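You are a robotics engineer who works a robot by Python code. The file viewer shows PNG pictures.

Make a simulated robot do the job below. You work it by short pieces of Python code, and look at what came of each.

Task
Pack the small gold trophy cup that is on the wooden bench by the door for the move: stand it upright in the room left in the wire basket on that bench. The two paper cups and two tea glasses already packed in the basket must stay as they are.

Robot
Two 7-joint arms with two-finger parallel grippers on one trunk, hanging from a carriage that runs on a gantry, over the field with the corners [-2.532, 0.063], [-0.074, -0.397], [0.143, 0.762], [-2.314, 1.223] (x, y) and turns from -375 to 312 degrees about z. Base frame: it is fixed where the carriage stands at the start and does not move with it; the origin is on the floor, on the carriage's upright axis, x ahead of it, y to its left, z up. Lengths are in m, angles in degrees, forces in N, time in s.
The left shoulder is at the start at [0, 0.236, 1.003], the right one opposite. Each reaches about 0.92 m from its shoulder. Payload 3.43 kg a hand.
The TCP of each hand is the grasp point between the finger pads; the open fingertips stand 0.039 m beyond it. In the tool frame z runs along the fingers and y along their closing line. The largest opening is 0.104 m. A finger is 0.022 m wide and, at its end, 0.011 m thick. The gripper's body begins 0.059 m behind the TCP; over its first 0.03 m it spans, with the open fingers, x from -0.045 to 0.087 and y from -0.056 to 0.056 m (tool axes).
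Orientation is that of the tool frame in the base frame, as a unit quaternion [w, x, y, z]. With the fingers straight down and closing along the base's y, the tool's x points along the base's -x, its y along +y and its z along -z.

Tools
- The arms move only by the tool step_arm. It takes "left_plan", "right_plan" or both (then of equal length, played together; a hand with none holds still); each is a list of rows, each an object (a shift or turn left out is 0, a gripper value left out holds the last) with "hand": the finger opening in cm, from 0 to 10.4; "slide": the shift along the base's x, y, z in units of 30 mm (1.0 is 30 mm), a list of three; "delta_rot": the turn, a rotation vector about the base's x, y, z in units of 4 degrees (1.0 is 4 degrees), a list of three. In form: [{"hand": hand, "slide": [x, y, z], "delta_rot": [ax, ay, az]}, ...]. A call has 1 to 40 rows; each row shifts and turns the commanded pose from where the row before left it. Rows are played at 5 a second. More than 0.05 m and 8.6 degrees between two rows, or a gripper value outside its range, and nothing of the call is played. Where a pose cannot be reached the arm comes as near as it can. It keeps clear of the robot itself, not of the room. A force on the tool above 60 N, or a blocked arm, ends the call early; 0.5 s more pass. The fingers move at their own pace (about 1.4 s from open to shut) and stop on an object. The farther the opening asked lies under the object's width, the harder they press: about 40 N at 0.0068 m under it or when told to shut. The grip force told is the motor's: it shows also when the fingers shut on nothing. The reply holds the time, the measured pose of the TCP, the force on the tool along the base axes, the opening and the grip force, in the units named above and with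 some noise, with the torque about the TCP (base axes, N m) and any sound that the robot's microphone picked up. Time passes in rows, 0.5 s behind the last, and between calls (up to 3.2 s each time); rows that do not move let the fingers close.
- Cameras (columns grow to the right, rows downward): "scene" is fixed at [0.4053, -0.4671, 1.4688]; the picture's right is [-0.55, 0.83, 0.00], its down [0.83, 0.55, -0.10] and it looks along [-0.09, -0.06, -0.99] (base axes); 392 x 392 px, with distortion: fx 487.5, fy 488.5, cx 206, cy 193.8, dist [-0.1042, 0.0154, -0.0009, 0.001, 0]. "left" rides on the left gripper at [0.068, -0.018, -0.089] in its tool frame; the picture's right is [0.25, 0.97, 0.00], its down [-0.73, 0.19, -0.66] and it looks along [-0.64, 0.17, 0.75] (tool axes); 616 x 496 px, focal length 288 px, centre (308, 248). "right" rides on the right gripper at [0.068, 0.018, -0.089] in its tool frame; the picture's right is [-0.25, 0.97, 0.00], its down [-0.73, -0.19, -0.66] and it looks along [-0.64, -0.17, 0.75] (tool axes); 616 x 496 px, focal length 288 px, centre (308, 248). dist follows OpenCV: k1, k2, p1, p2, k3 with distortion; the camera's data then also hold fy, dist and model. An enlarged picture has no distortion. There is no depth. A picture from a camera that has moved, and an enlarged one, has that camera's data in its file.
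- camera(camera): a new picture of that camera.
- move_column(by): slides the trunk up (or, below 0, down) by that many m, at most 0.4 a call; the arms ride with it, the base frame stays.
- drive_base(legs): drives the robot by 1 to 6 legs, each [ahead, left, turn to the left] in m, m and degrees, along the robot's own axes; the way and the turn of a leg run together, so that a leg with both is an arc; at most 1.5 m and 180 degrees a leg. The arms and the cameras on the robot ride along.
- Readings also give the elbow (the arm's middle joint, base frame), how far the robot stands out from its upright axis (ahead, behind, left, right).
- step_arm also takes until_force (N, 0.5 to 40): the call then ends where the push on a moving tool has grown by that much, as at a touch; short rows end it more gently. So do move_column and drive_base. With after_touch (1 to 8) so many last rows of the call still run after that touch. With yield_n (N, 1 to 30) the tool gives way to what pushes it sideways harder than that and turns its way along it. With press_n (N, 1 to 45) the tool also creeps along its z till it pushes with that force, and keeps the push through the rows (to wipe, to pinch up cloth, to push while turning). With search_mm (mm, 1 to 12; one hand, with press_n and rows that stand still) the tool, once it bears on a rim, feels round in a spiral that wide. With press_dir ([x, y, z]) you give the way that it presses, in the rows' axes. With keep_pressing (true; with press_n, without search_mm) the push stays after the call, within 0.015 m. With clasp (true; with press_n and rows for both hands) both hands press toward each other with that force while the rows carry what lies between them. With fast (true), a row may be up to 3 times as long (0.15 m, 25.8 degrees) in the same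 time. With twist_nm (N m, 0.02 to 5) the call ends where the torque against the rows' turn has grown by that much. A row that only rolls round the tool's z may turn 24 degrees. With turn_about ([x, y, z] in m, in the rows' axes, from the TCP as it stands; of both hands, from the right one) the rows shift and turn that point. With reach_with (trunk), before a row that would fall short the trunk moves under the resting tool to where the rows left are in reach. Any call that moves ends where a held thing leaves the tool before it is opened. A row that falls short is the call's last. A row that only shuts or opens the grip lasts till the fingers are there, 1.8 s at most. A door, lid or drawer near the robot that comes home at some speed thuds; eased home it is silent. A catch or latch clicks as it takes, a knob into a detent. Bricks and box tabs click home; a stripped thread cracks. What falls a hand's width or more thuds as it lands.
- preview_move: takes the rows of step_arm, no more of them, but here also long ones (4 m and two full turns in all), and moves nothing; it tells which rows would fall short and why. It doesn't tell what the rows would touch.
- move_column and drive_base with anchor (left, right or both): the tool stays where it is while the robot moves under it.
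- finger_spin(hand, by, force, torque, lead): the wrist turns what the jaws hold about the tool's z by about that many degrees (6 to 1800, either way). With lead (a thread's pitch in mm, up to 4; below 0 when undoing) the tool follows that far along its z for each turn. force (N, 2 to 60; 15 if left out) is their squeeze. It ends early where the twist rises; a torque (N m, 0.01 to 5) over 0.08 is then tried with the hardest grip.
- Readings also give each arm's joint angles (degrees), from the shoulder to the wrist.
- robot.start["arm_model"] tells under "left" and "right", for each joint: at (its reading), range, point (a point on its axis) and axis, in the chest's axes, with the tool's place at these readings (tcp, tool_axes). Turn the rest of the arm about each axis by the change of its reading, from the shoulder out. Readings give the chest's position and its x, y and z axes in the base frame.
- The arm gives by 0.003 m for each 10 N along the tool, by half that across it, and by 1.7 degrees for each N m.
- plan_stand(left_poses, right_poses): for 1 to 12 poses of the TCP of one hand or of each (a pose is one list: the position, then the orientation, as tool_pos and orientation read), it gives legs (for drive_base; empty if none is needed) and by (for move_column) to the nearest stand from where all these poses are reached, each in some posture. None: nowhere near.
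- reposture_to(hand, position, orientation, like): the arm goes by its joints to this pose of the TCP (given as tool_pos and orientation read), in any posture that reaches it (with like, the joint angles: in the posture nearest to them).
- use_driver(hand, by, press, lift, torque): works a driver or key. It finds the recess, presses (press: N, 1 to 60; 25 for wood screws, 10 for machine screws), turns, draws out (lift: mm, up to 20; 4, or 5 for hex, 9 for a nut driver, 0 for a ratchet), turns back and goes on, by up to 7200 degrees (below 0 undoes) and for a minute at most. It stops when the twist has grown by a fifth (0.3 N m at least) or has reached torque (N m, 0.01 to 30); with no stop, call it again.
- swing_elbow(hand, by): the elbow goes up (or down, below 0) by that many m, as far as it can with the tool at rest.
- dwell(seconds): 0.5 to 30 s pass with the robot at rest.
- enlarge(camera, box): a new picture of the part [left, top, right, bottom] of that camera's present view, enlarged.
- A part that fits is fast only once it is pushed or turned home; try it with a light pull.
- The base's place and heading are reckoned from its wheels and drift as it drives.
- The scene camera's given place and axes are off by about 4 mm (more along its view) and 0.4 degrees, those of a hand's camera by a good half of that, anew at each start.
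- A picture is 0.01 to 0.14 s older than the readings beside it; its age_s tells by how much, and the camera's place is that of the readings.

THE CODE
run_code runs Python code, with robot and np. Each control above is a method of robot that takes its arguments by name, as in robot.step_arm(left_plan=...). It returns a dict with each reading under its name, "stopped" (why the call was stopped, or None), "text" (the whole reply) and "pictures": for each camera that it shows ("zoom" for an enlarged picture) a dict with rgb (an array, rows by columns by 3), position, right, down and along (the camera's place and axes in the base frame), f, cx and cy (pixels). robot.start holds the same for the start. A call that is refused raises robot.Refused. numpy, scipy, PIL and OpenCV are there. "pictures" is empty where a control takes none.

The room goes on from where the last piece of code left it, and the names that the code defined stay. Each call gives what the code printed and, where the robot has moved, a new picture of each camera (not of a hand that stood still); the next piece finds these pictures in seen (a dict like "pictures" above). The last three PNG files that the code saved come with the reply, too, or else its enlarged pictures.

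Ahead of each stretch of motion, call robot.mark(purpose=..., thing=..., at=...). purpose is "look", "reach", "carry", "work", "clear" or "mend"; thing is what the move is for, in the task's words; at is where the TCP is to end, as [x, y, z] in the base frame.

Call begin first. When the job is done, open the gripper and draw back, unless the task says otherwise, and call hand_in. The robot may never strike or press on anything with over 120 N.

Request:
begin()

```text
The code runs in /workdir/runs/start0.
time: 0.0
left_tool_pos: [0.3234, -0.0594, 0.7224]
left_orientation: [0.0, 0.0, 1.0, 0.0]
left_ft_force: [0.6, 0.0, -0.6]
left_moment: [0.0, -0.02, -0.01]
left_width: 0.1039
left_finger_force: 0.0
left_joint angles: [-42.3, -31.7, 95.1, 49.2, 59.9, -147.6, 102.2]
left_elbow: [0.0545, 0.1855, 0.8282]
right_tool_pos: [0.3787, -0.3977, 0.6649]
right_orientation: [0.0, 0.0, 1.0, 0.0]
right_ft_force: [0.9, 0.0, -0.6]
right_moment: [0.01, 0.03, -0.03]
right_width: 0.1038
right_finger_force: 0.0
right_joint angles: [23.2, -35.3, 79.2, 66.7, 56.6, -143.5, 33.3]
right_elbow: [0.043, -0.2568, 0.7803]
trunk travel left (down, up): [-0.016, 0.624]
robot x, y, heading: [-0.0005, -0.0036, -0.0]
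stands out: [0.439, 0.174, 0.38, 0.464]
chest position: [0.0005, -0.0004, 1.0036]
chest axes: [[1.0, 0.0, 0.0], [0.0, 1.0, 0.0], [0.0, 0.0, 1.0]]
at 0 s; pictures: scene, right, left
```

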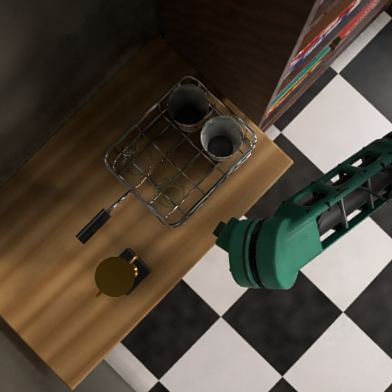

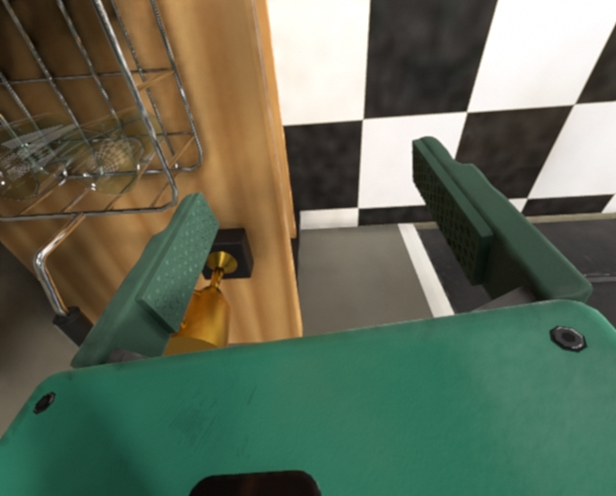

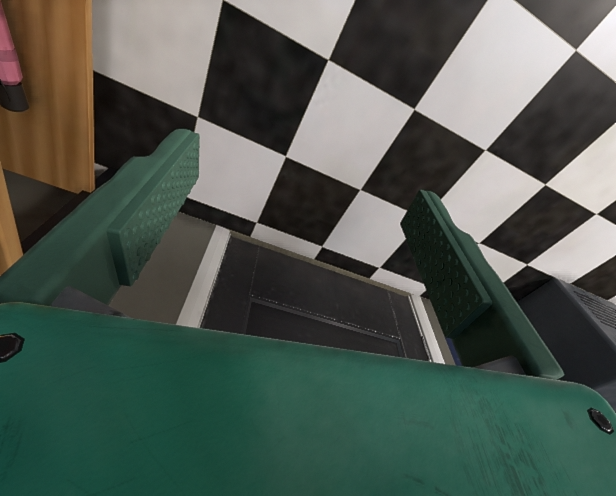

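```python
from PIL import Image
import cv2, json
S=robot.start
print(S.keys())
for k,p in S['pictures'].items():
    print(k,{a:(np.round(b,4).tolist() if a!='rgb' and not isinstance(b,str) else None) for a,b in p.items()})
print(S['arm_model'])
z1=robot.enlarge(camera='scene',box=[95,65,265,235])
z2=robot.enlarge(camera='scene',box=[80,230,160,310])
z3=robot.enlarge(camera='right',box=[0,0,310,250])
for i,z in enumerate([z1,z2,z3]):
    p=z['pictures']['zoom']; print(p['rgb'].shape,{a:b for a,b in p.items() if a!='rgb'}); print(z['text'])
    Image.fromarray(p['rgb']).save(f'z{i}.png')
```

```text
dict_keys(['stopped', 'text', 'time', 'left_tool_pos', 'left_orientation', 'left_ft_force', 'left_moment', 'left_width', 'left_finger_force', 'left_joint angles', 'left_elbow', 'right_tool_pos', 'right_orientation', 'right_ft_force', 'right_moment', 'right_width', 'right_finger_force', 'right_joint angles', 'right_elbow', 'trunk travel left (down, up)', 'robot x, y, heading', 'stands out', 'chest position', 'chest axes', 'pictures', 'arm_model'])
scene {'position': [0.4053, -0.4671, 1.4688], 'right': [-0.5528, 0.8333, 0.0], 'down': [0.8288, 0.5498, -0.1039], 'along': [-0.0866, -0.0574, -0.9946], 'f': 487.5, 'cx': 206.0, 'cy': 193.8, 'fy': 488.5, 'dist': [-0.1042, 0.0154, -0.0009, 0.001, 0.0], 'model': None, 'age_s': 0.072, 'rgb': None}
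right {'position': [0.3115, -0.3818, 0.7525], 'right': [0.2518, 0.9678, -0.0013], 'down': [0.7308, -0.1892, 0.6559], 'along': [0.6345, -0.1661, -0.7548], 'f': 287.8, 'cx': 308.0, 'cy': 248.0, 'age_s': 0.018, 'rgb': None}
left {'position': [0.2582, -0.0776, 0.8115], 'right': [-0.253, 0.9674, 0.0006], 'down': [0.7288, 0.1902, 0.6577], 'along': [0.6363, 0.1669, -0.7533], 'f': 287.8, 'cx': 308.0, 'cy': 248.0, 'age_s': 0.044, 'rgb': None}
{'left': {'at': [-42.3, -31.73, 95.11, 49.15, 59.89, -147.65, 102.18], 'range': [[-107.0, 107.0], [-66.0, 124.0], [-26.0, 95.0], [2.0, 147.0], [-164.0, 164.0], [-164.0, 164.0], [-172.0, 172.0]], 'point': [[0.0, 0.2359, 0.1028], [0.0, 0.2359, 0.0], [-0.0629, 0.2931, -0.1375], [0.0565, 0.1845, -0.1764], [0.1494, 0.0999, -0.1649], [0.3244, -0.0592, -0.0667], [0.3244, -0.0592, -0.1367]], 'axis': [[0.0, 0.0, 1.0], [-0.673, -0.7397, 0.0], [-0.673, -0.7397, 0.0], [-0.673, -0.7397, 0.0], [-0.6832, 0.6216, -0.3833], [-0.8465, 0.1828, 0.5001], [-0.0001, 0.0, 1.0]], 'slides': [False, False, False, False, False, False, False], 'tcp': [0.3244, -0.0592, -0.2812], 'tool_axes': [[-1.0, 0.0001, -0.0001], [0.0001, 1.0, 0.0], [0.0001, 0.0, -1.0]]}, 'right': {'at': [23.23, -35.26, 79.23, 66.72, 56.58, -143.52, 33.33], 'range': [[-107.0, 107.0], [-66.0, 124.0], [-26.0, 95.0], [2.0, 147.0], [-164.0, 164.0], [-164.0, 164.0], [-172.0, 172.0]], 'point': [[0.0, -0.2359, 0.1028], [0.0, -0.2359, 0.0], [-0.0858, -0.1991, -0.132], [0.0422, -0.254, -0.2223], [0.158, -0.3037, -0.2149], [0.3781, -0.3982, -0.1244], [0.3781, -0.3983, -0.1944]], 'axis': [[0.0, 0.0, -1.0], [-0.3945, -0.9189, 0.0], [-0.3945, -0.9189, 0.0], [-0.3945, -0.9189, 0.0], [0.8597, -0.3691, 0.3532], [0.4765, -0.7235, -0.4995], [0.0002, -0.0008, -1.0]], 'slides': [False, False, False, False, False, False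, False], 'tcp': [0.3782, -0.3984, -0.3389], 'tool_axes': [[-1.0, -0.0007, -0.0002], [-0.0007, 1.0, -0.0008], [0.0002, -0.0008, -1.0]]}}
(392, 392, 3) {'position': array([ 0.4053, -0.4671,  1.4688]), 'right': array([-0.5528,  0.8333,  0.    ]), 'down': array([ 0.8288,  0.5498, -0.1039]), 'along': array([-0.0866, -0.0574, -0.9946]), 'f': 1112.1, 'cx': 256.4, 'cy': 297.0, 'age_s': 0.072}
2.28 times; it has an f, cx and cy of its own
(392, 392, 3) {'position': array([ 0.4053, -0.4671,  1.4688]), 'right': array([-0.5528,  0.8333,  0.    ]), 'down': array([ 0.8288,  0.5498, -0.1039]), 'along': array([-0.0866, -0.0574, -0.9946]), 'f': 2337.8, 'cx': 613.0, 'cy': -172.9, 'age_s': 0.072}
4.80 times; it has an f, cx and cy of its own
(496, 616, 3) {'position': array([ 0.3115, -0.3818,  0.7525]), 'right': array([ 0.2518,  0.9678, -0.0013]), 'down': array([ 0.7308, -0.1892,  0.6559]), 'along': array([ 0.6345, -0.1661, -0.7548]), 'f': 571.0, 'cx': 611.1, 'cy': 492.0, 'age_s': 0.018}
1.98 times; it has an f, cx and cy of its own
at 0 s; pictures: z0.png, z1.png, z2.png
```

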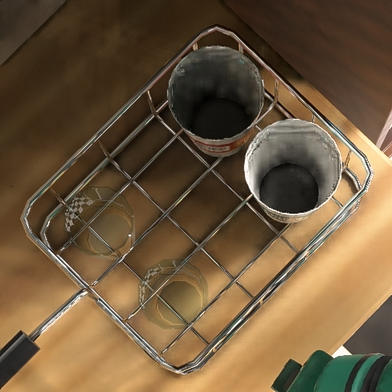

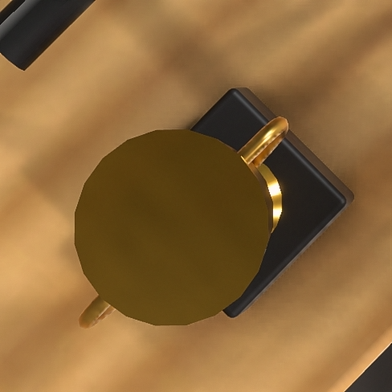

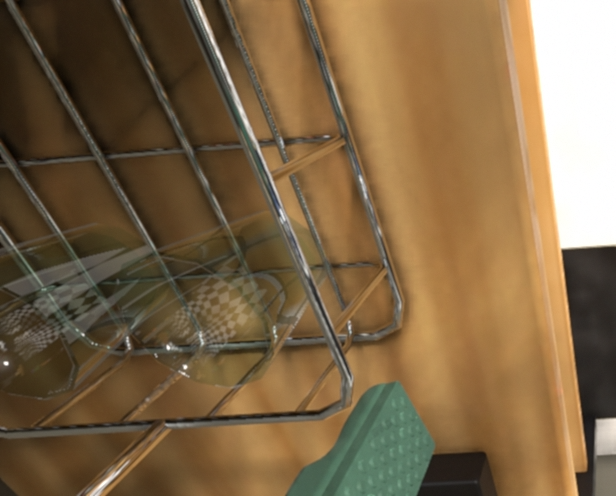

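```python
def zoom(cam,box,name,scale=2):
    z=robot.enlarge(camera=cam,box=box)
    p=z['pictures']['zoom']
    im=Image.fromarray(p['rgb']); 
    im=im.resize((im.width*scale,im.height*scale),Image.LANCZOS)
    im.save(name+'.png')
    q=dict(p); q['f']=p['f']*scale; q['cx']=p['cx']*scale; q['cy']=p['cy']*scale; q['rgb']=np.array(im)
    Z[name]=q
    return q
Z={}
def ray(p,u,v):
    if 'dist' in p:
        K=np.array([[p['f'],0,p['cx']],[0,p['fy'],p['cy']],[0,0,1]])
        x,y=cv2.undistortPoints(np.array([[[u,v]]],float),K,np.array(p['dist']))[0,0]
    else:
        x=(u-p['cx'])/p['f']; y=(v-p['cy'])/p['f']
    d=np.array(p['right'])*x+np.array(p['down'])*y+np.array(p['along'])
    return np.array(p['position']),d/np.linalg.norm(d)
def atz(p,u,v,z):
    o,d=ray(p,u,v); return o+d*(z-o[2])/d[2]
def tri(*rs):
    A=np.zeros((3,3));b=np.zeros(3)
    for o,d in rs:
        M=np.eye(3)-np.outer(d,d);A+=M;b+=M@o
    x=np.linalg.solve(A,b)
    return x,[np.linalg.norm(np.cross(x-o,d)) for o,d in rs]
def proj(p,X):
    X=np.atleast_2d(X)-np.array(p['position'])
    x=X@np.array(p['right']);y=X@np.array(p['down']);z=X@np.array(p['along'])
    x=x/z;y=y/z
    if 'dist' in p:
        k1,k2,p1,p2,k3=p['dist'];r2=x*x+y*y
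        s=1+k1*r2+k2*r2*r2
        x,y=x*s+2*p1*x*y+p2*(r2+2*x*x),y*s+p1*(r2+2*y*y)+2*p2*x*y
    return np.c_[p['cx']+p['f']*x,p['cy']+p.get('fy',p['f'])*y]
zoom('right',[140,210,320,355],'r_tr')
zoom('scene',[86,238,156,308],'s_tr')
zoom('scene',[98,70,263,235],'s_bk',3)
```

```text
at 0 s; pictures: r_tr.png, s_tr.png, s_bk.png
```

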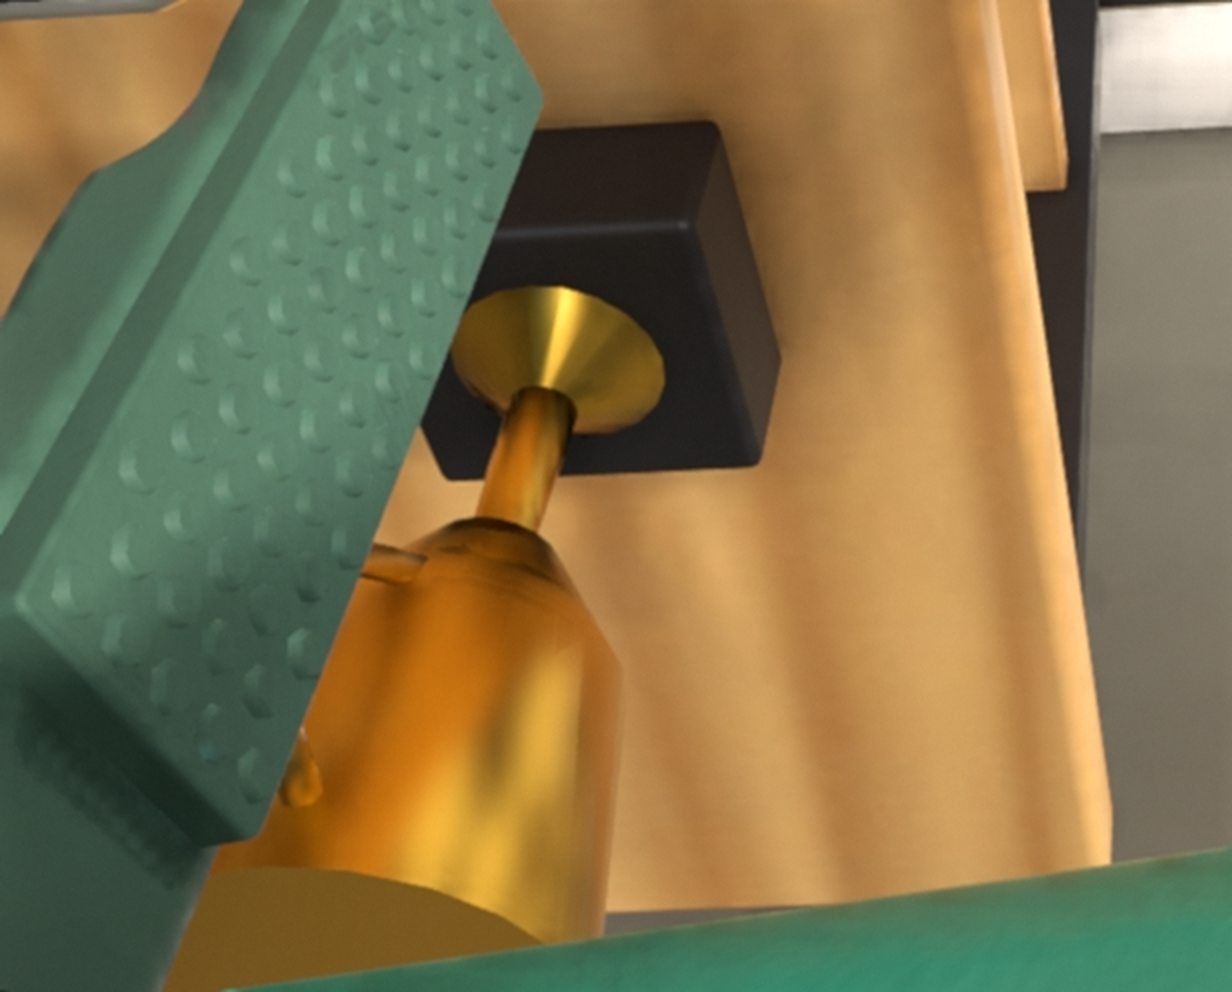

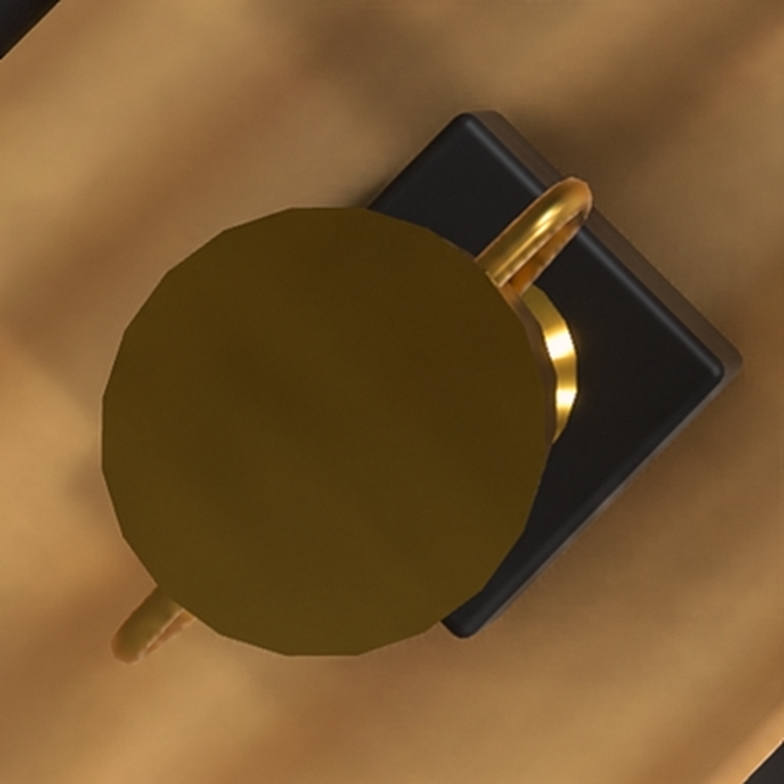

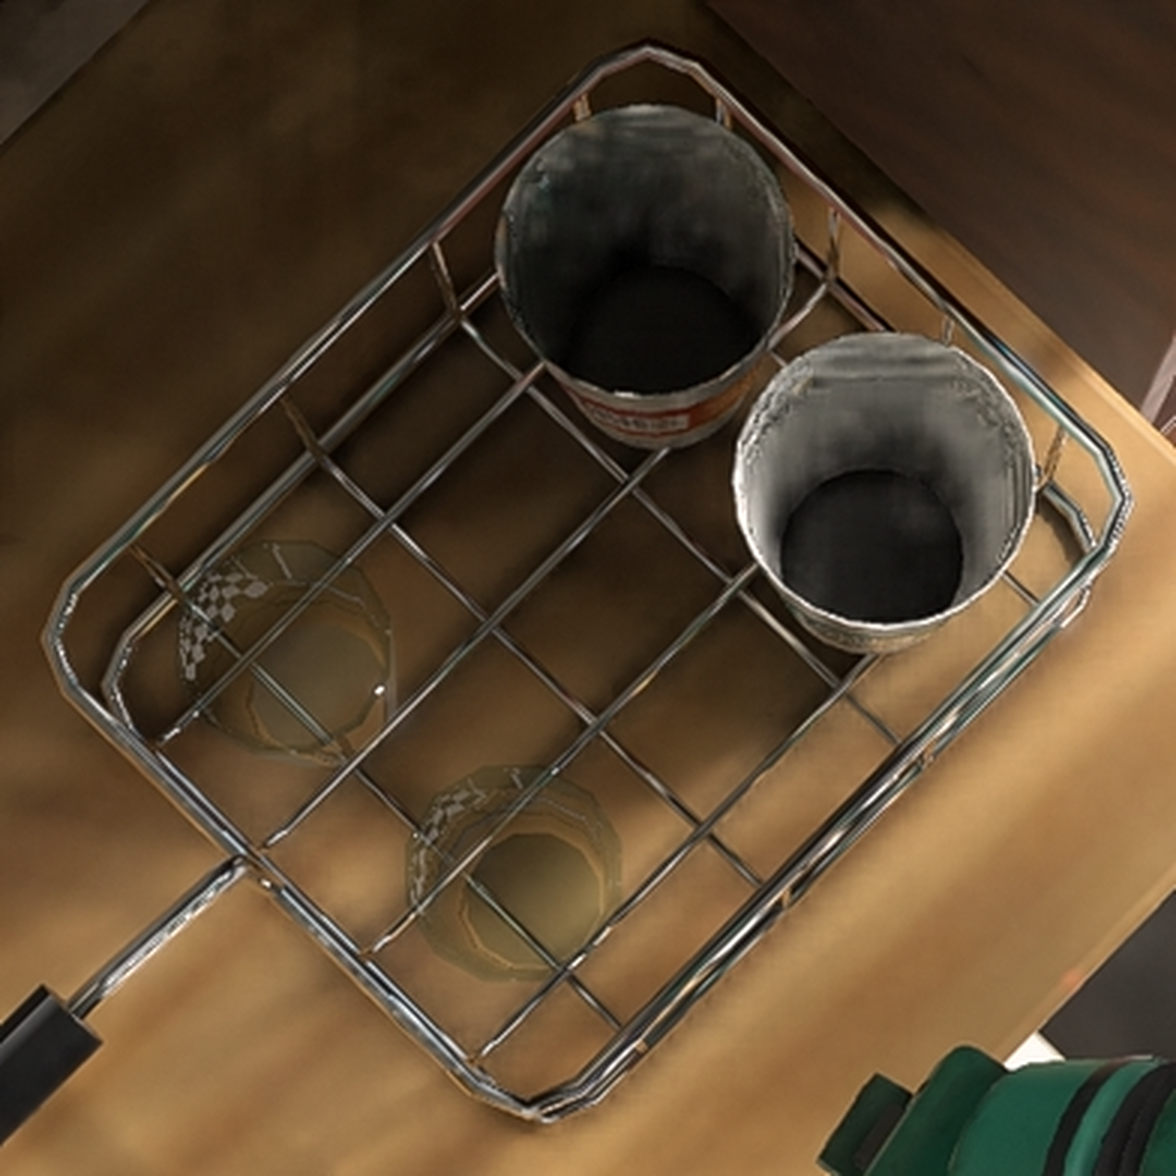

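```python
s=Z['s_tr'];r=Z['r_tr'];b=Z['s_bk']
np.set_printoptions(precision=4,suppress=True)
print('plinth top near-right',tri(ray(s,722,373),ray(r,688,225)))
print('plinth top far-right',tri(ray(s,463,638),ray(r,760,466)))
print('plinth bottom near-right',tri(ray(s,744,361),ray(r,718,121)))
zr=z3['pictures']['zoom']
print('handle joint',tri(ray(b,245,858),ray(zr,162,424)))
print('rim corner',tri(ray(b,540,1112),ray(zr,346,404)))
zoom('right',[0,60,210,230],'r_bk')
zoom('right',[0,190,160,380],'r_h')
```

```text
plinth top near-right (array([ 0.5155, -0.5277,  0.4716]), [np.float64(0.0037818198721686347), np.float64(0.0037818198721685293)])
plinth top far-right (array([ 0.5815, -0.5402,  0.4703]), [np.float64(0.0037503151854779313), np.float64(0.003750315185477872)])
plinth bottom near-right (array([ 0.5149, -0.5273,  0.4403]), [np.float64(0.004022713102368117), np.float64(0.004022713102368159)])
handle joint (array([ 0.4048, -0.6449,  0.5144]), [np.float64(0.007829792461682791), np.float64(0.007829792461682812)])
rim corner (array([ 0.4138, -0.5366,  0.5302]), [np.float64(0.003793402366298576), np.float64(0.003793402366298758)])
at 0 s; pictures: r_bk.png, r_h.png
```

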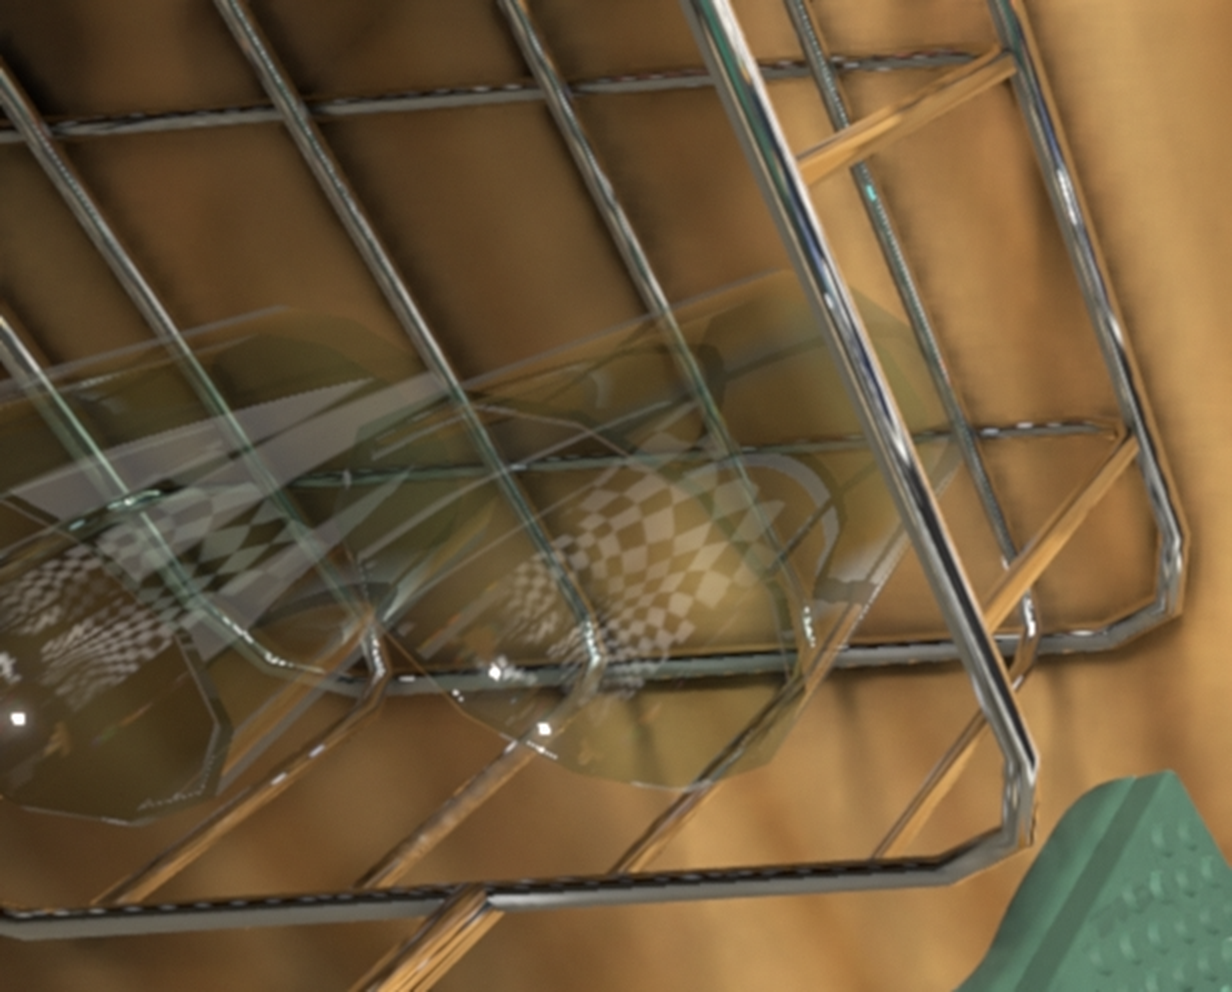

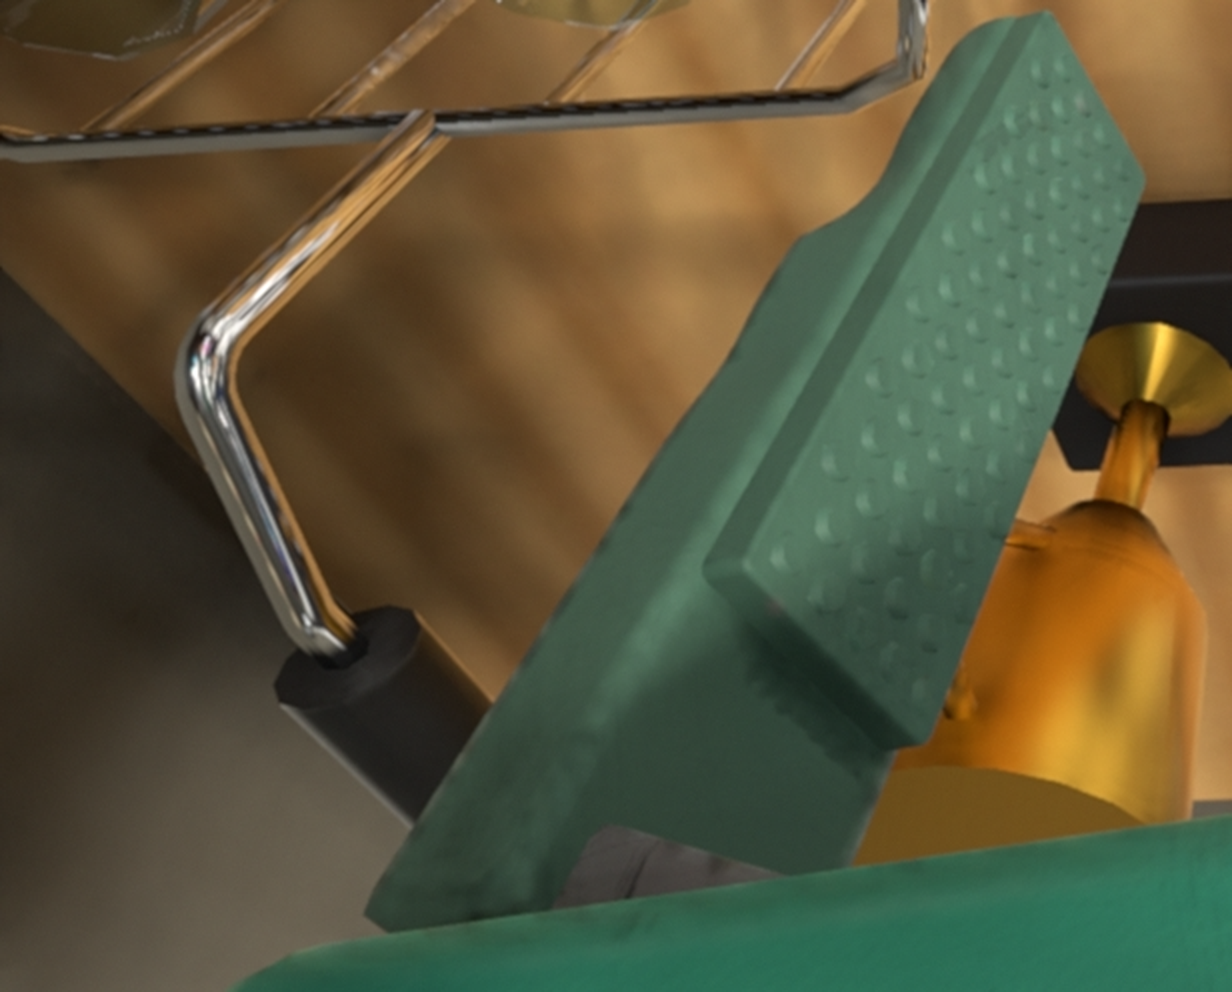

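```python
rb=Z['r_bk'];rh=Z['r_h']
pairs={'T2L1':((700,833),(826,66)),'T2L2':((598,727),(556,90)),'T2L3':((491,624),(292,110)),'T2L4':((387,520),(38,130)),'T1L1':((565,973),(965,435))}
for k,(a,c) in pairs.items():
    r1=ray(b,*a);r2=ray(rb,*c)
    x,e=tri(r1,r2); n=np.cross(r1[1],r2[1]);n/=np.linalg.norm(n)
    print(k,x,n*((r2[0]-r1[0])@n))
print('handle grip start',tri(ray(b,75,1012),ray(rh,340,650)))
print('handle bend',tri(ray(b,238,868),ray(rh,207,355)))
print('tr handle upper root',tri(ray(s,487,272),ray(r,298,792)))
for z in [0.58,0.59,0.60,0.61,0.62,0.63]:
    c=atz(s,328,432,z); d=np.linalg.norm(atz(s,102,432,z)-atz(s,553,432,z))
    print(z,c,d,[np.linalg.norm(atz(r,u,v,z)-c).round(4) for u,v in [(215,870),(310,868),(430,890),(545,943)]])
```

```text
T2L1 [ 0.3186 -0.552   0.4321] [ 0.0082  0.0023 -0.0009]
T2L2 [ 0.3096 -0.5958  0.4348] [ 0.0095  0.0019 -0.0012]
T2L3 [ 0.3011 -0.6411  0.4336] [ 0.0093  0.0013 -0.0012]
T2L4 [ 0.2922 -0.6861  0.4323] [ 0.0102  0.001  -0.0014]
T1L1 [ 0.3765 -0.5609  0.4388] [ 0.0076  0.004  -0.0006]
handle grip start (array([ 0.4578, -0.6436,  0.6003]), [np.float64(0.0038697699026275993), np.float64(0.003869769902627529)])
handle bend (array([ 0.4058, -0.6332,  0.5833]), [np.float64(0.004819134149354076), np.float64(0.0048191341493541455)])
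tr handle upper root (array([ 0.5103, -0.5614,  0.592 ]), [np.float64(0.0035586161601579586), np.float64(0.0035586161601580423)])
0.58 [ 0.5453 -0.5724  0.58  ] 0.07401426350726983 [np.float64(0.0236), np.float64(0.0088), np.float64(0.0139), np.float64(0.0361)]
0.59 [ 0.5437 -0.5712  0.59  ] 0.07318151976843908 [np.float64(0.0183), np.float64(0.0106), np.float64(0.0162), np.float64(0.0318)]
0.6 [ 0.5421 -0.57    0.6   ] 0.07234877602960843 [np.float64(0.0254), np.float64(0.0256), np.float64(0.0289), np.float64(0.0354)]
0.61 [ 0.5405 -0.5688  0.61  ] 0.07151603229077769 [np.float64(0.0386), np.float64(0.0413), np.float64(0.0436), np.float64(0.0451)]
0.62 [ 0.539  -0.5676  0.62  ] 0.07068328855194714 [np.float64(0.0536), np.float64(0.0571), np.float64(0.059), np.float64(0.0579)]
0.63 [ 0.5374 -0.5665  0.63  ] 0.0698505448131164 [np.float64(0.0692), np.float64(0.0729), np.float64(0.0745), np.float64(0.0722)]
at 0 s; pictures: none, as the robot has not moved
```

```python
from scipy.optimize import least_squares
from scipy.spatial.transform import Rotation as Rot
def adj(p,x):
    q=dict(p);R=Rot.from_rotvec(x[:3]).as_matrix()
    for k in ['right','down','along']: q[k]=R@np.array(p[k])
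    q['position']=np.array(p['position'])+x[3:6]; return q
obs={k:((b,a),(rb,c)) for k,(a,c) in pairs.items()}
obs['pt1']=((s,(722,373)),(r,(688,225)));obs['pt2']=((s,(463,638)),(r,(760,466)));obs['pb1']=((s,(744,361)),(r,(718,121)))
obs['hg']=((b,(75,1012)),(rh,(340,650)));obs['rim']=((b,(540,1112)),(rb,(1018,838)))
def res(x):
    o=[]
    for k,((p1,a),(p2,c)) in obs.items():
        r1=ray(adj(p1,x[:6]),*a);r2=ray(adj(p2,x[6:]),*c)
        n=np.cross(r1[1],r2[1]);n/=np.linalg.norm(n);o.append((r2[0]-r1[0])@n/0.0005)
    return np.r_[o,x[:3]/np.radians(0.3),x[3:6]/0.004,x[6:9]/np.radians(0.17),x[9:]/0.002]
sol=least_squares(res,np.zeros(12));X=sol.x;print(np.degrees(X[:3]),X[3:6],np.degrees(X[6:9]),X[9:],sol.fun[:len(obs)])
for k,((p1,a),(p2,c)) in obs.items():
    print(k,tri(ray(adj(p1,X[:6]),*a),ray(adj(p2,X[6:]),*c))[0])
sA=adj(s,X[:6]);rA=adj(r,X[6:]);bA=adj(b,X[:6])
for z in [0.60,0.605,0.61,0.615,0.62]:
    c=atz(sA,328,432,z); d=np.linalg.norm(atz(sA,102,432,z)-atz(sA,553,432,z))
    print(z,c,d,[np.linalg.norm(atz(rA,u,v,z)-c).round(4) for u,v in [(215,870),(310,868),(430,890),(545,943)]])
zoom('scene',[200,200,310,310],'s_hand')
zoom('scene',[130,0,392,262],'s_shelf',3)
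```

```text
[ 0.1511 -0.3656  0.3044] [ 0.0006 -0.0005 -0.0002] [-0.0601  0.1029 -0.0979] [-0.0002  0.0001  0.0001] [ 0.8302 -0.9249  0.2844 -0.7729  0.5106 -0.1641  0.1139 -0.6392  0.6303
 -0.0108]
T2L1 [ 0.3219 -0.5515  0.4311]
T2L2 [ 0.313  -0.5949  0.4349]
T2L3 [ 0.3046 -0.6398  0.4344]
T2L4 [ 0.2959 -0.6845  0.4334]
T1L1 [ 0.3801 -0.5612  0.4349]
pt1 [ 0.5215 -0.5285  0.4651]
pt2 [ 0.5882 -0.5409  0.4642]
pb1 [ 0.521  -0.5281  0.4327]
hg [ 0.4615 -0.6439  0.5989]
rim [ 0.4179 -0.5372  0.5261]
0.6 [ 0.5489 -0.5675  0.6   ] 0.07240129144754574 [np.float64(0.0333), np.float64(0.0316), np.float64(0.031), np.float64(0.0326)]
0.605 [ 0.548  -0.5669  0.605 ] 0.07198451480313178 [np.float64(0.039), np.float64(0.039), np.float64(0.0388), np.float64(0.0384)]
0.61 [ 0.5472 -0.5664  0.61  ] 0.07156773815871788 [np.float64(0.0455), np.float64(0.0466), np.float64(0.0466), np.float64(0.0448)]
0.615 [ 0.5464 -0.5658  0.615 ] 0.07115096151430382 [np.float64(0.0524), np.float64(0.0542), np.float64(0.0544), np.float64(0.0518)]
0.62 [ 0.5456 -0.5652  0.62  ] 0.07073418486988986 [np.float64(0.0596), np.float64(0.062), np.float64(0.0623), np.float64(0.0591)]
at 0 s; pictures: s_hand.png, s_shelf.png
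```

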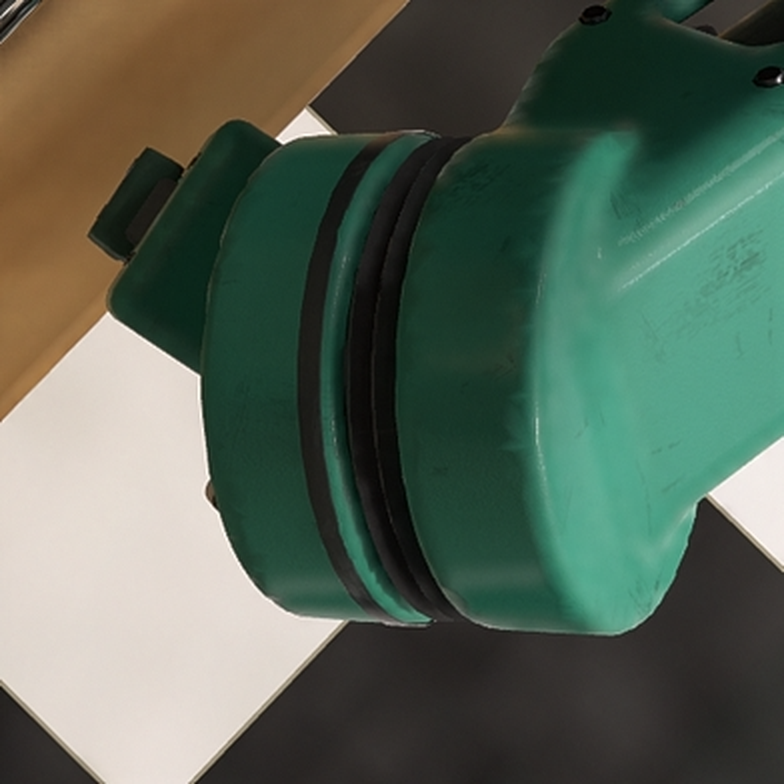

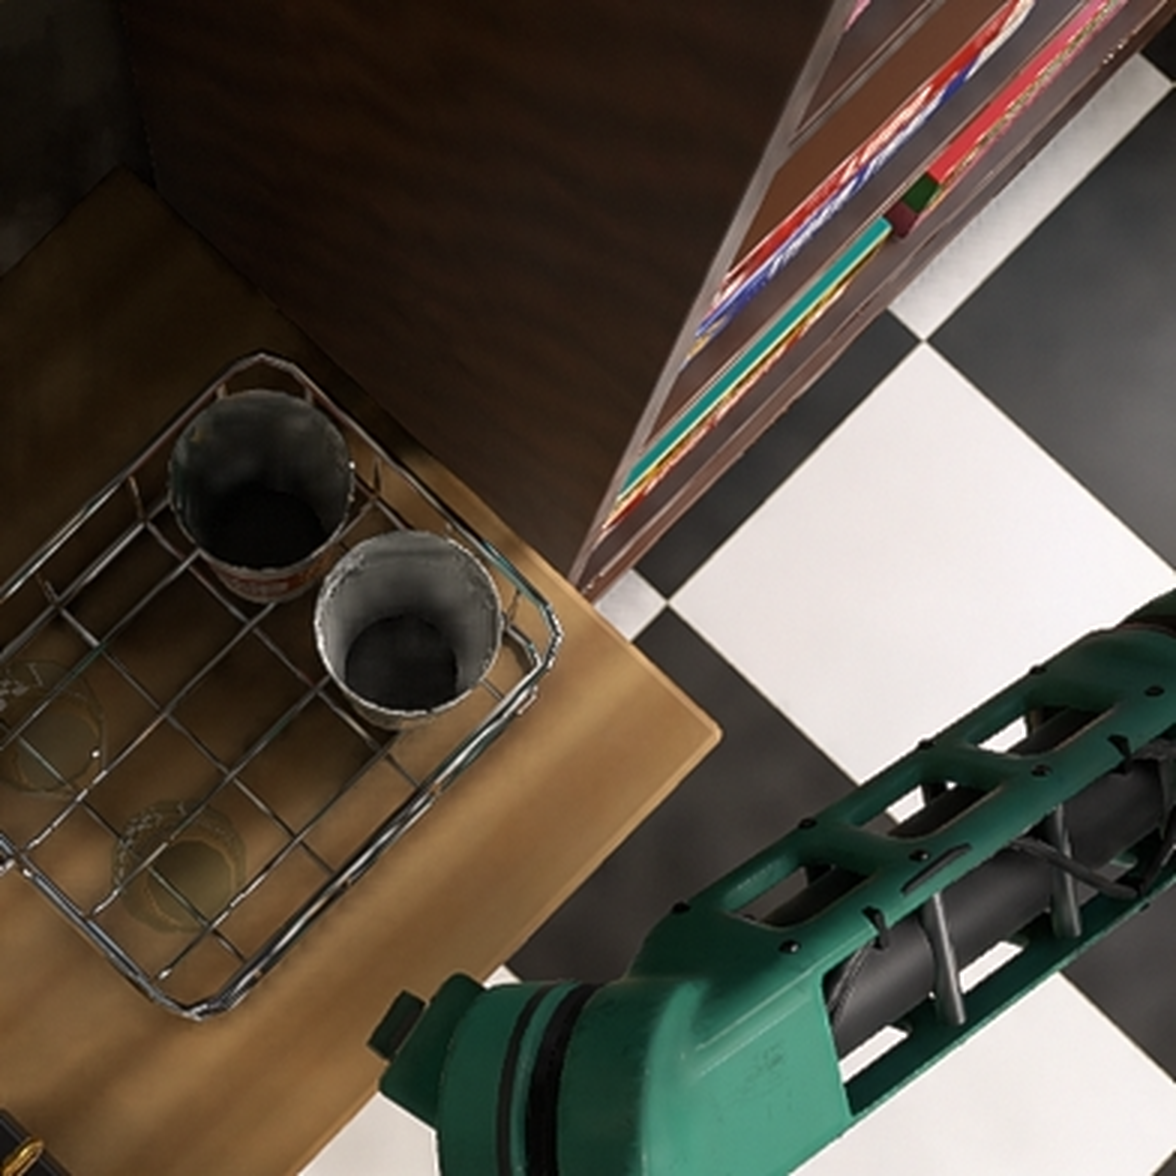

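```python
sh=adj(Z['s_shelf'],X[:6])
# bookcase front vertical edge
for uv in [(575,585),(700,310),(845,0)]:
    print([atz(sh,*uv,z)[:2] for z in (0,0.1,0.2,0.43,0.6,0.8)])
print('bookcase floor line',atz(sh,600,600,0),atz(sh,1140,55,0))
print('bench corner',atz(sh,720,737,0.431),atz(sh,125,168,0.431))
G={k:atz(bA,*uv,0.435) for k,uv in {'T2L1':(700,833),'T2L2':(598,727),'T2L3':(491,624),'T2L4':(387,520),'T1L1':(565,973),'T1L3':(352,765),'T3L1':(843,686),'T3L2':(735,586),'T3L3':(631,484),'T3L4':(524,381)}.items()}
for k in G: print(k,G[k])
ex=(G['T1L1']-G['T3L1'])+(G['T1L3']-G['T3L3']);ex/=np.linalg.norm(ex);ey=np.cross([0,0,1],ex)
print('basket heading',np.degrees(np.arctan2(ex[1],ex[0])), np.degrees(np.arctan2(*(G['T2L1']-G['T2L4'])[1::-1]))-90)
C=np.mean([G[k] for k in ['T2L2','T2L3','T3L2','T3L3']],0);print(C)
def bf(P): return np.array([(P-C)@ex,(P-C)@ey,P[2]])
for k in G: print(k,bf(G[k]))
for n,(u,v,rad,z) in {'cupA':(646,250,149,0.545),'cupB':(885,481,151,0.545),'glA':(288,648,108,0.52),'glB':(513,872,108,0.52),'cupAb':(665,350,100,0.437),'cupBb':(872,556,98,0.437),'glAb':(315,685,80,0.437),'glBb':(535,897,80,0.437)}.items():
    c=atz(bA,u,v,z);print(n,bf(c),np.linalg.norm(atz(bA,u+rad,v,z)-c))
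for uv in [(850,825),(360,320),(245,860),(890,250)]: print('rim',bf(atz(bA,*uv,0.526)))
h1=atz(sA,585,185,0.575);h2=atz(sA,118,657,0.575);print('handles',h1,h2,np.linalg.norm(h1-h2),np.degrees(np.arctan2(*(h2-h1)[1::-1])),(h1+h2)/2)
p=[atz(sA,*uv,0.464) for uv in [(466,110),(727,373),(463,641)]];print(p,np.linalg.norm(p[0]-p[1]),np.linalg.norm(p[2]-p[1]),(p[0]+p[2])/2,np.degrees(np.arctan2(*(p[2]-p[1])[1::-1])))
print('basket handle end',atz(adj(S['pictures']['scene'],X[:6]),80,240,0.605))
```

```text
[array([ 0.0277, -0.5237]), array([ 0.0534, -0.5199]), array([ 0.0792, -0.5161]), array([ 0.1384, -0.5073]), array([ 0.1822, -0.5008]), array([ 0.2337, -0.4932])]
[array([-0.1883, -0.5591]), array([-0.1478, -0.5528]), array([-0.1074, -0.5466]), array([-0.0143, -0.5323]), array([ 0.0545, -0.5217]), array([ 0.1354, -0.5092])]
[array([-0.4401, -0.5976]), array([-0.3825, -0.5887]), array([-0.3249, -0.5799]), array([-0.1924, -0.5595]), array([-0.0945, -0.5445]), array([ 0.0207, -0.5268])]
bookcase floor line [ 0.0269 -0.5033  0.    ] [-0.5233 -0.3991  0.    ]
bench corner [ 0.1626 -0.4062  0.431 ] [ 0.0858 -0.814   0.431 ]
T2L1 [ 0.3224 -0.5511  0.435 ]
T2L2 [ 0.3128 -0.5949  0.435 ]
T2L3 [ 0.3048 -0.6397  0.435 ]
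T2L4 [ 0.2959 -0.6842  0.435 ]
T1L1 [ 0.3803 -0.5612  0.435 ]
T1L3 [ 0.364  -0.6503  0.435 ]
T3L1 [ 0.261  -0.5402  0.435 ]
T3L2 [ 0.2537 -0.5846  0.435 ]
T3L3 [ 0.2452 -0.6286  0.435 ]
T3L4 [ 0.2369 -0.6738  0.435 ]
basket heading -10.178485457019793 -11.258392532455147
[ 0.2791 -0.6119  0.435 ]
T2L1 [0.0319 0.0675 0.435 ]
T2L2 [0.0302 0.0227 0.435 ]
T2L3 [ 0.0302 -0.0228  0.435 ]
T2L4 [ 0.0293 -0.0681  0.435 ]
T1L1 [0.0906 0.0678 0.435 ]
T1L3 [ 0.0903 -0.0228  0.435 ]
T3L1 [-0.0306  0.0674  0.435 ]
T3L2 [-0.0299  0.0224  0.435 ]
T3L3 [-0.0305 -0.0224  0.435 ]
T3L4 [-0.0306 -0.0683  0.435 ]
cupA [-0.0663 -0.0451  0.545 ] 0.04095013373033753
cupB [-0.0654  0.0468  0.545 ] 0.04121657547334645
glA [ 0.0801 -0.0434  0.52  ] 0.030147655233978037
glB [0.0813 0.0458 0.52  ] 0.029950479782080715
cupAb [-0.0673 -0.0436  0.437 ] 0.030608720744983307
cupBb [-0.0652  0.0463  0.437 ] 0.029814562231829156
glAb [ 0.0807 -0.0477  0.437 ] 0.024259665179890044
glBb [0.0805 0.0455 0.437 ] 0.024109471746913372
rim [0.0074 0.1043 0.526 ]
rim [ 0.0003 -0.093   0.526 ]
rim [ 0.1304 -0.0089  0.526 ]
rim [-0.1173 -0.0002  0.526 ]
handles [ 0.496  -0.5582  0.575 ] [ 0.6022 -0.5781  0.575 ] 0.10806641707894736 -10.654174160610667 [ 0.5491 -0.5681  0.575 ]
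[array([ 0.5082, -0.5958,  0.464 ]), array([ 0.521 , -0.5278,  0.464 ]), array([ 0.5887, -0.5406,  0.464 ])] 0.06918566564978712 0.06881720363757599 [ 0.5484 -0.5682  0.464 ] -10.697778097931197
basket handle end [ 0.53   -0.6558  0.605 ]
at 0 s; pictures: none, as the robot has not moved
```

```python
AM=S['arm_model']['right'];chest=np.array(S['chest position'])
def fk(q):
    pts=[np.array(p) for p in AM['point']]+[np.array(AM['tcp'])];ax=[np.array(a) for a in AM['axis']];T=np.array(AM['tool_axes']).T
    for i in range(7):
        R=Rot.from_rotvec(ax[i]/np.linalg.norm(ax[i])*np.radians(q[i]-AM['at'][i])).as_matrix()
        for j in range(i+1,8): pts[j]=pts[i]+R@(pts[j]-pts[i])
        for j in range(i+1,7): ax[j]=R@ax[j]
        T=R@T
    return np.array(pts)+chest,np.array(ax),T
pts,ax,T=fk(S['right_joint angles'])
sc=adj(S['pictures']['scene'],X[:6])
im=cv2.resize(sc['rgb'],None,fx=3,fy=3,interpolation=cv2.INTER_CUBIC)
n=ax[1]
for off,col in [(0,(255,0,0)),(0.04,(255,255,0)),(-0.04,(0,255,255))]:
    for P in proj(sc,np.linspace(pts[4],pts[5],15)+off*n): cv2.circle(im,tuple((P*3).astype(int)),3,col,-1)
for P in proj(sc,np.linspace(pts[5],pts[7],5)): cv2.circle(im,tuple((P*3).astype(int)),3,(255,0,255),-1)
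Image.fromarray(im).save('ov.png')
items=[(-0.0665,-0.045,0.0415),(-0.0654,0.0468,0.0415),(0.080,-0.0445,0.0305),(0.081,0.0458,0.0305)]
def clear(cx,cy,th):
    c,s_=np.cos(np.radians(th)),np.sin(np.radians(th));o=[];h=[]
    for x,y,rad in items:
        u=abs((x-cx)*c+(y-cy)*s_);v=abs(-(x-cx)*s_+(y-cy)*c)
        o.append(np.hypot(max(u-.035,0),max(v-.035,0))-rad);h.append(np.hypot(max(u-.052,0),v)-rad-.003)
    return min(o),min(h[:2]),min(h[2:])
for th in [0,15,30,40,45,50,55,60,70,90,-45,-55,-60]:
    best=max(((clear(cx,cy,th),cx,cy) for cx in np.arange(0,0.03,0.001) for cy in np.arange(-0.01,0.01,0.001)))
    print(th,np.array(best[0]),round(best[1],3),round(best[2],3))
# pad extents
rp=S['pictures']['right'];tcp=np.array(S['right_tool_pos'])
for uv in [(412,140),(413,178),(473,285),(480,238)]:
    o,d=ray(rp,*uv);P=o+d*((tcp[1]+0.052-o[1])/d[1]);print(P-tcp)
# trophy profile
ctr=np.array([0.5483,-0.568]);hd=np.array([np.cos(np.radians(-10.7)),np.sin(np.radians(-10.7)),0]);hn=np.cross([0,0,1],hd)
for uv in [(425,565),(365,560),(298,795),(303,735)]:
    o,d=ray(rA,*uv);P=o+d*((np.r_[ctr,0]-o)@hn)/(d@hn);print('handle',(P-np.r_[ctr,0])@hd,P[2])
for uv in [(604,935),(622,670),(560,560),(540,530)]:
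    o,d=ray(rA,*uv);x,e=tri((o,d),(np.r_[ctr,0],np.array([0,0,1.])));print('bowl',x[2],2*e[0])
```

```text
0 [0.0032 0.0084 0.0141] 0.013 0.001
15 [ 0.0029  0.0099 -0.0078] 0.02 0.009
30 [ 0.0068  0.0043 -0.0125] 0.021 0.005
40 [ 0.0106 -0.0047 -0.001 ] 0.012 -0.002
45 [ 0.0126  0.0012 -0.0032] 0.015 0.001
50 [ 0.0111  0.004  -0.0005] 0.015 0.001
55 [ 0.0088  0.0112 -0.0009] 0.019 -0.002
60 [0.007  0.0161 0.0017] 0.02 -0.003
70 [0.0039 0.0249 0.0098] 0.02 -0.006
90 [0.0032 0.0339 0.0335] 0.013 0.001
-45 [ 0.0126  0.0001 -0.004 ] 0.015 0.001
-55 [ 0.0084  0.0111 -0.0028] 0.02 0.004
-60 [ 0.0068  0.016  -0.0002] 0.021 0.005
[-0.0032  0.052  -0.0544]
[ 0.0178  0.052  -0.0541]
[0.0193 0.052  0.0211]
[-0.0017  0.052   0.0205]
handle -0.022390014176636556 0.5374660422398443
handle -0.04000980107528602 0.5513605288813946
handle -0.033725500217420955 0.5897707160716584
handle -0.03826680584203729 0.5827324390870374
bowl 0.586246868448479 0.034369131860553084
bowl 0.5354909229078176 0.026956559849295618
bowl 0.5138382781112351 0.01120114865121215
bowl 0.5080572152710522 0.0061731471985626354
at 0 s; pictures: ov.png
```

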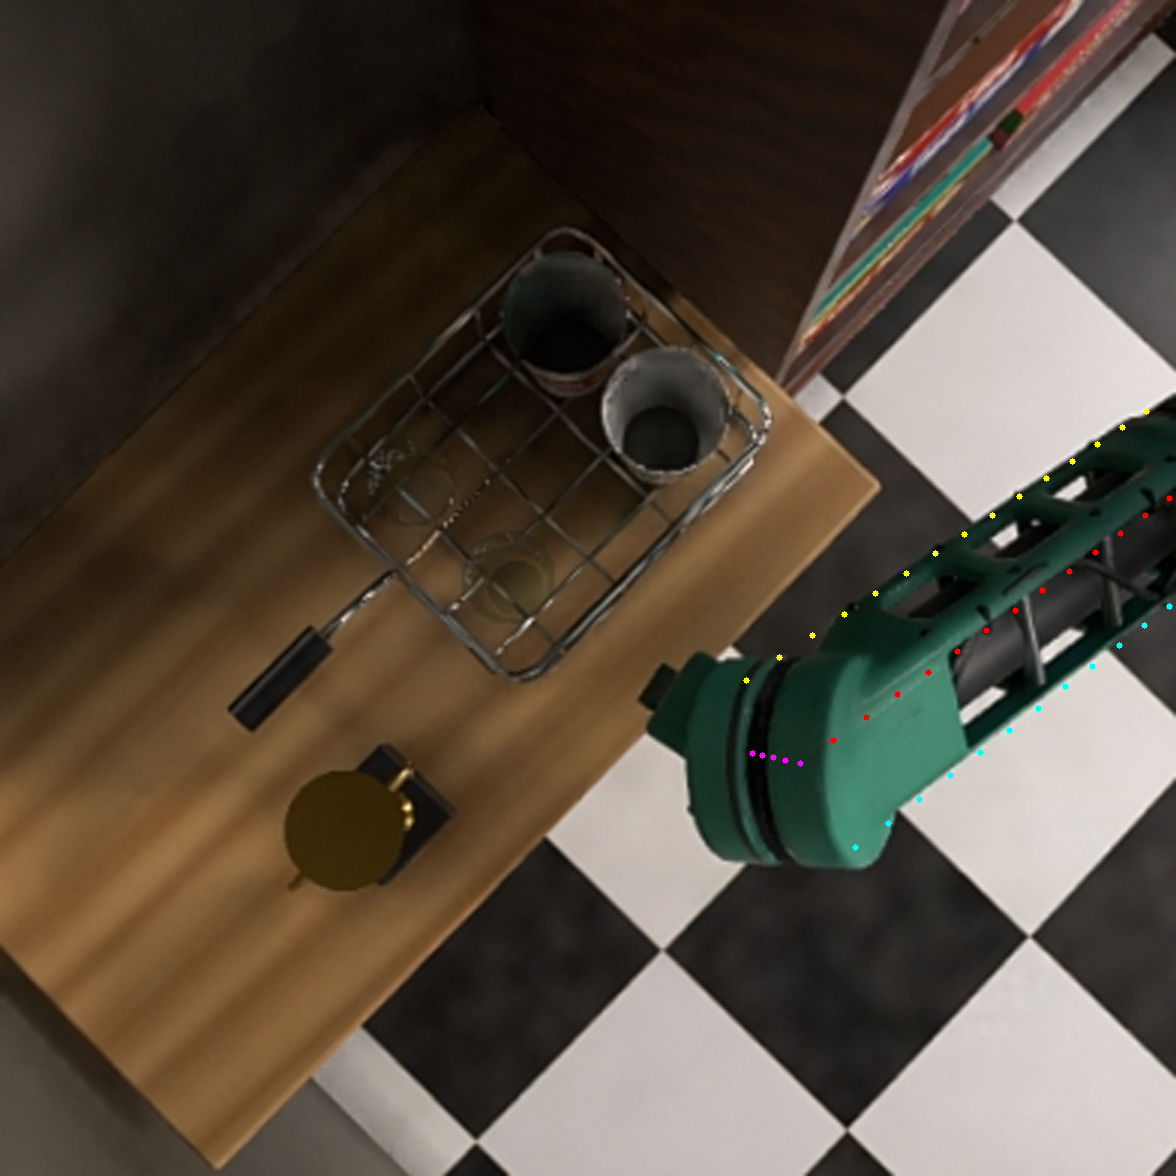

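```python
q=zoom('scene',[66,190,166,290],'s_bh')
for uv in [(201,192),(218,226),(176,333),(142,298)]:
    o,d=ray(rp,*uv);P=o+d*((tcp[2]-0.039-o[2])/d[2]) if uv[1]<250 else o+d*((tcp[2]+0.028-o[2])/d[2]);print(P-tcp)
for uv in [(412,140),(413,178),(473,285),(480,238)]:
    o,d=ray(rp,*uv);P=o+d*((tcp[2]-0.039-o[2])/d[2]) if uv[1]<200 else o+d*((tcp[2]+0.028-o[2])/d[2]);print(P-tcp)
goal=C+ex*0.015+ey*0.001;print(goal)
def row(dp,dyaw=0,hand=None):
    r_={'slide':(np.array(dp)/0.03).tolist(),'delta_rot':[0,0,dyaw/4]}
    if hand is not None: r_['hand']=hand
    return r_
way=[tcp,[0.548,-0.568,0.67],[0.548,-0.568,0.598],[0.548,-0.568,0.76],[goal[0],goal[1],0.75],[goal[0],goal[1],0.602],[goal[0],goal[1],0.72]]
for y0 in (16.3,-1.7):
    rows=[row(np.array(way[i+1])-np.array(way[i]),[y0,0,0,-45,0,0][i]) for i in range(6)]
    print(robot.preview_move(right_plan=rows)['text'])
```

```text
[-0.01   -0.0543 -0.039 ]
[ 0.0115 -0.0556 -0.039 ]
[ 0.0109 -0.0549  0.028 ]
[-0.0098 -0.0546  0.028 ]
[-0.0102  0.0481 -0.039 ]
[ 0.0087  0.0481 -0.039 ]
[0.0103 0.0483 0.028 ]
[-0.009  0.048  0.028]
[ 0.2941 -0.6136  0.435 ]
every row is in reach
every row is in reach
at 0 s; pictures: scene, s_bh.png
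```

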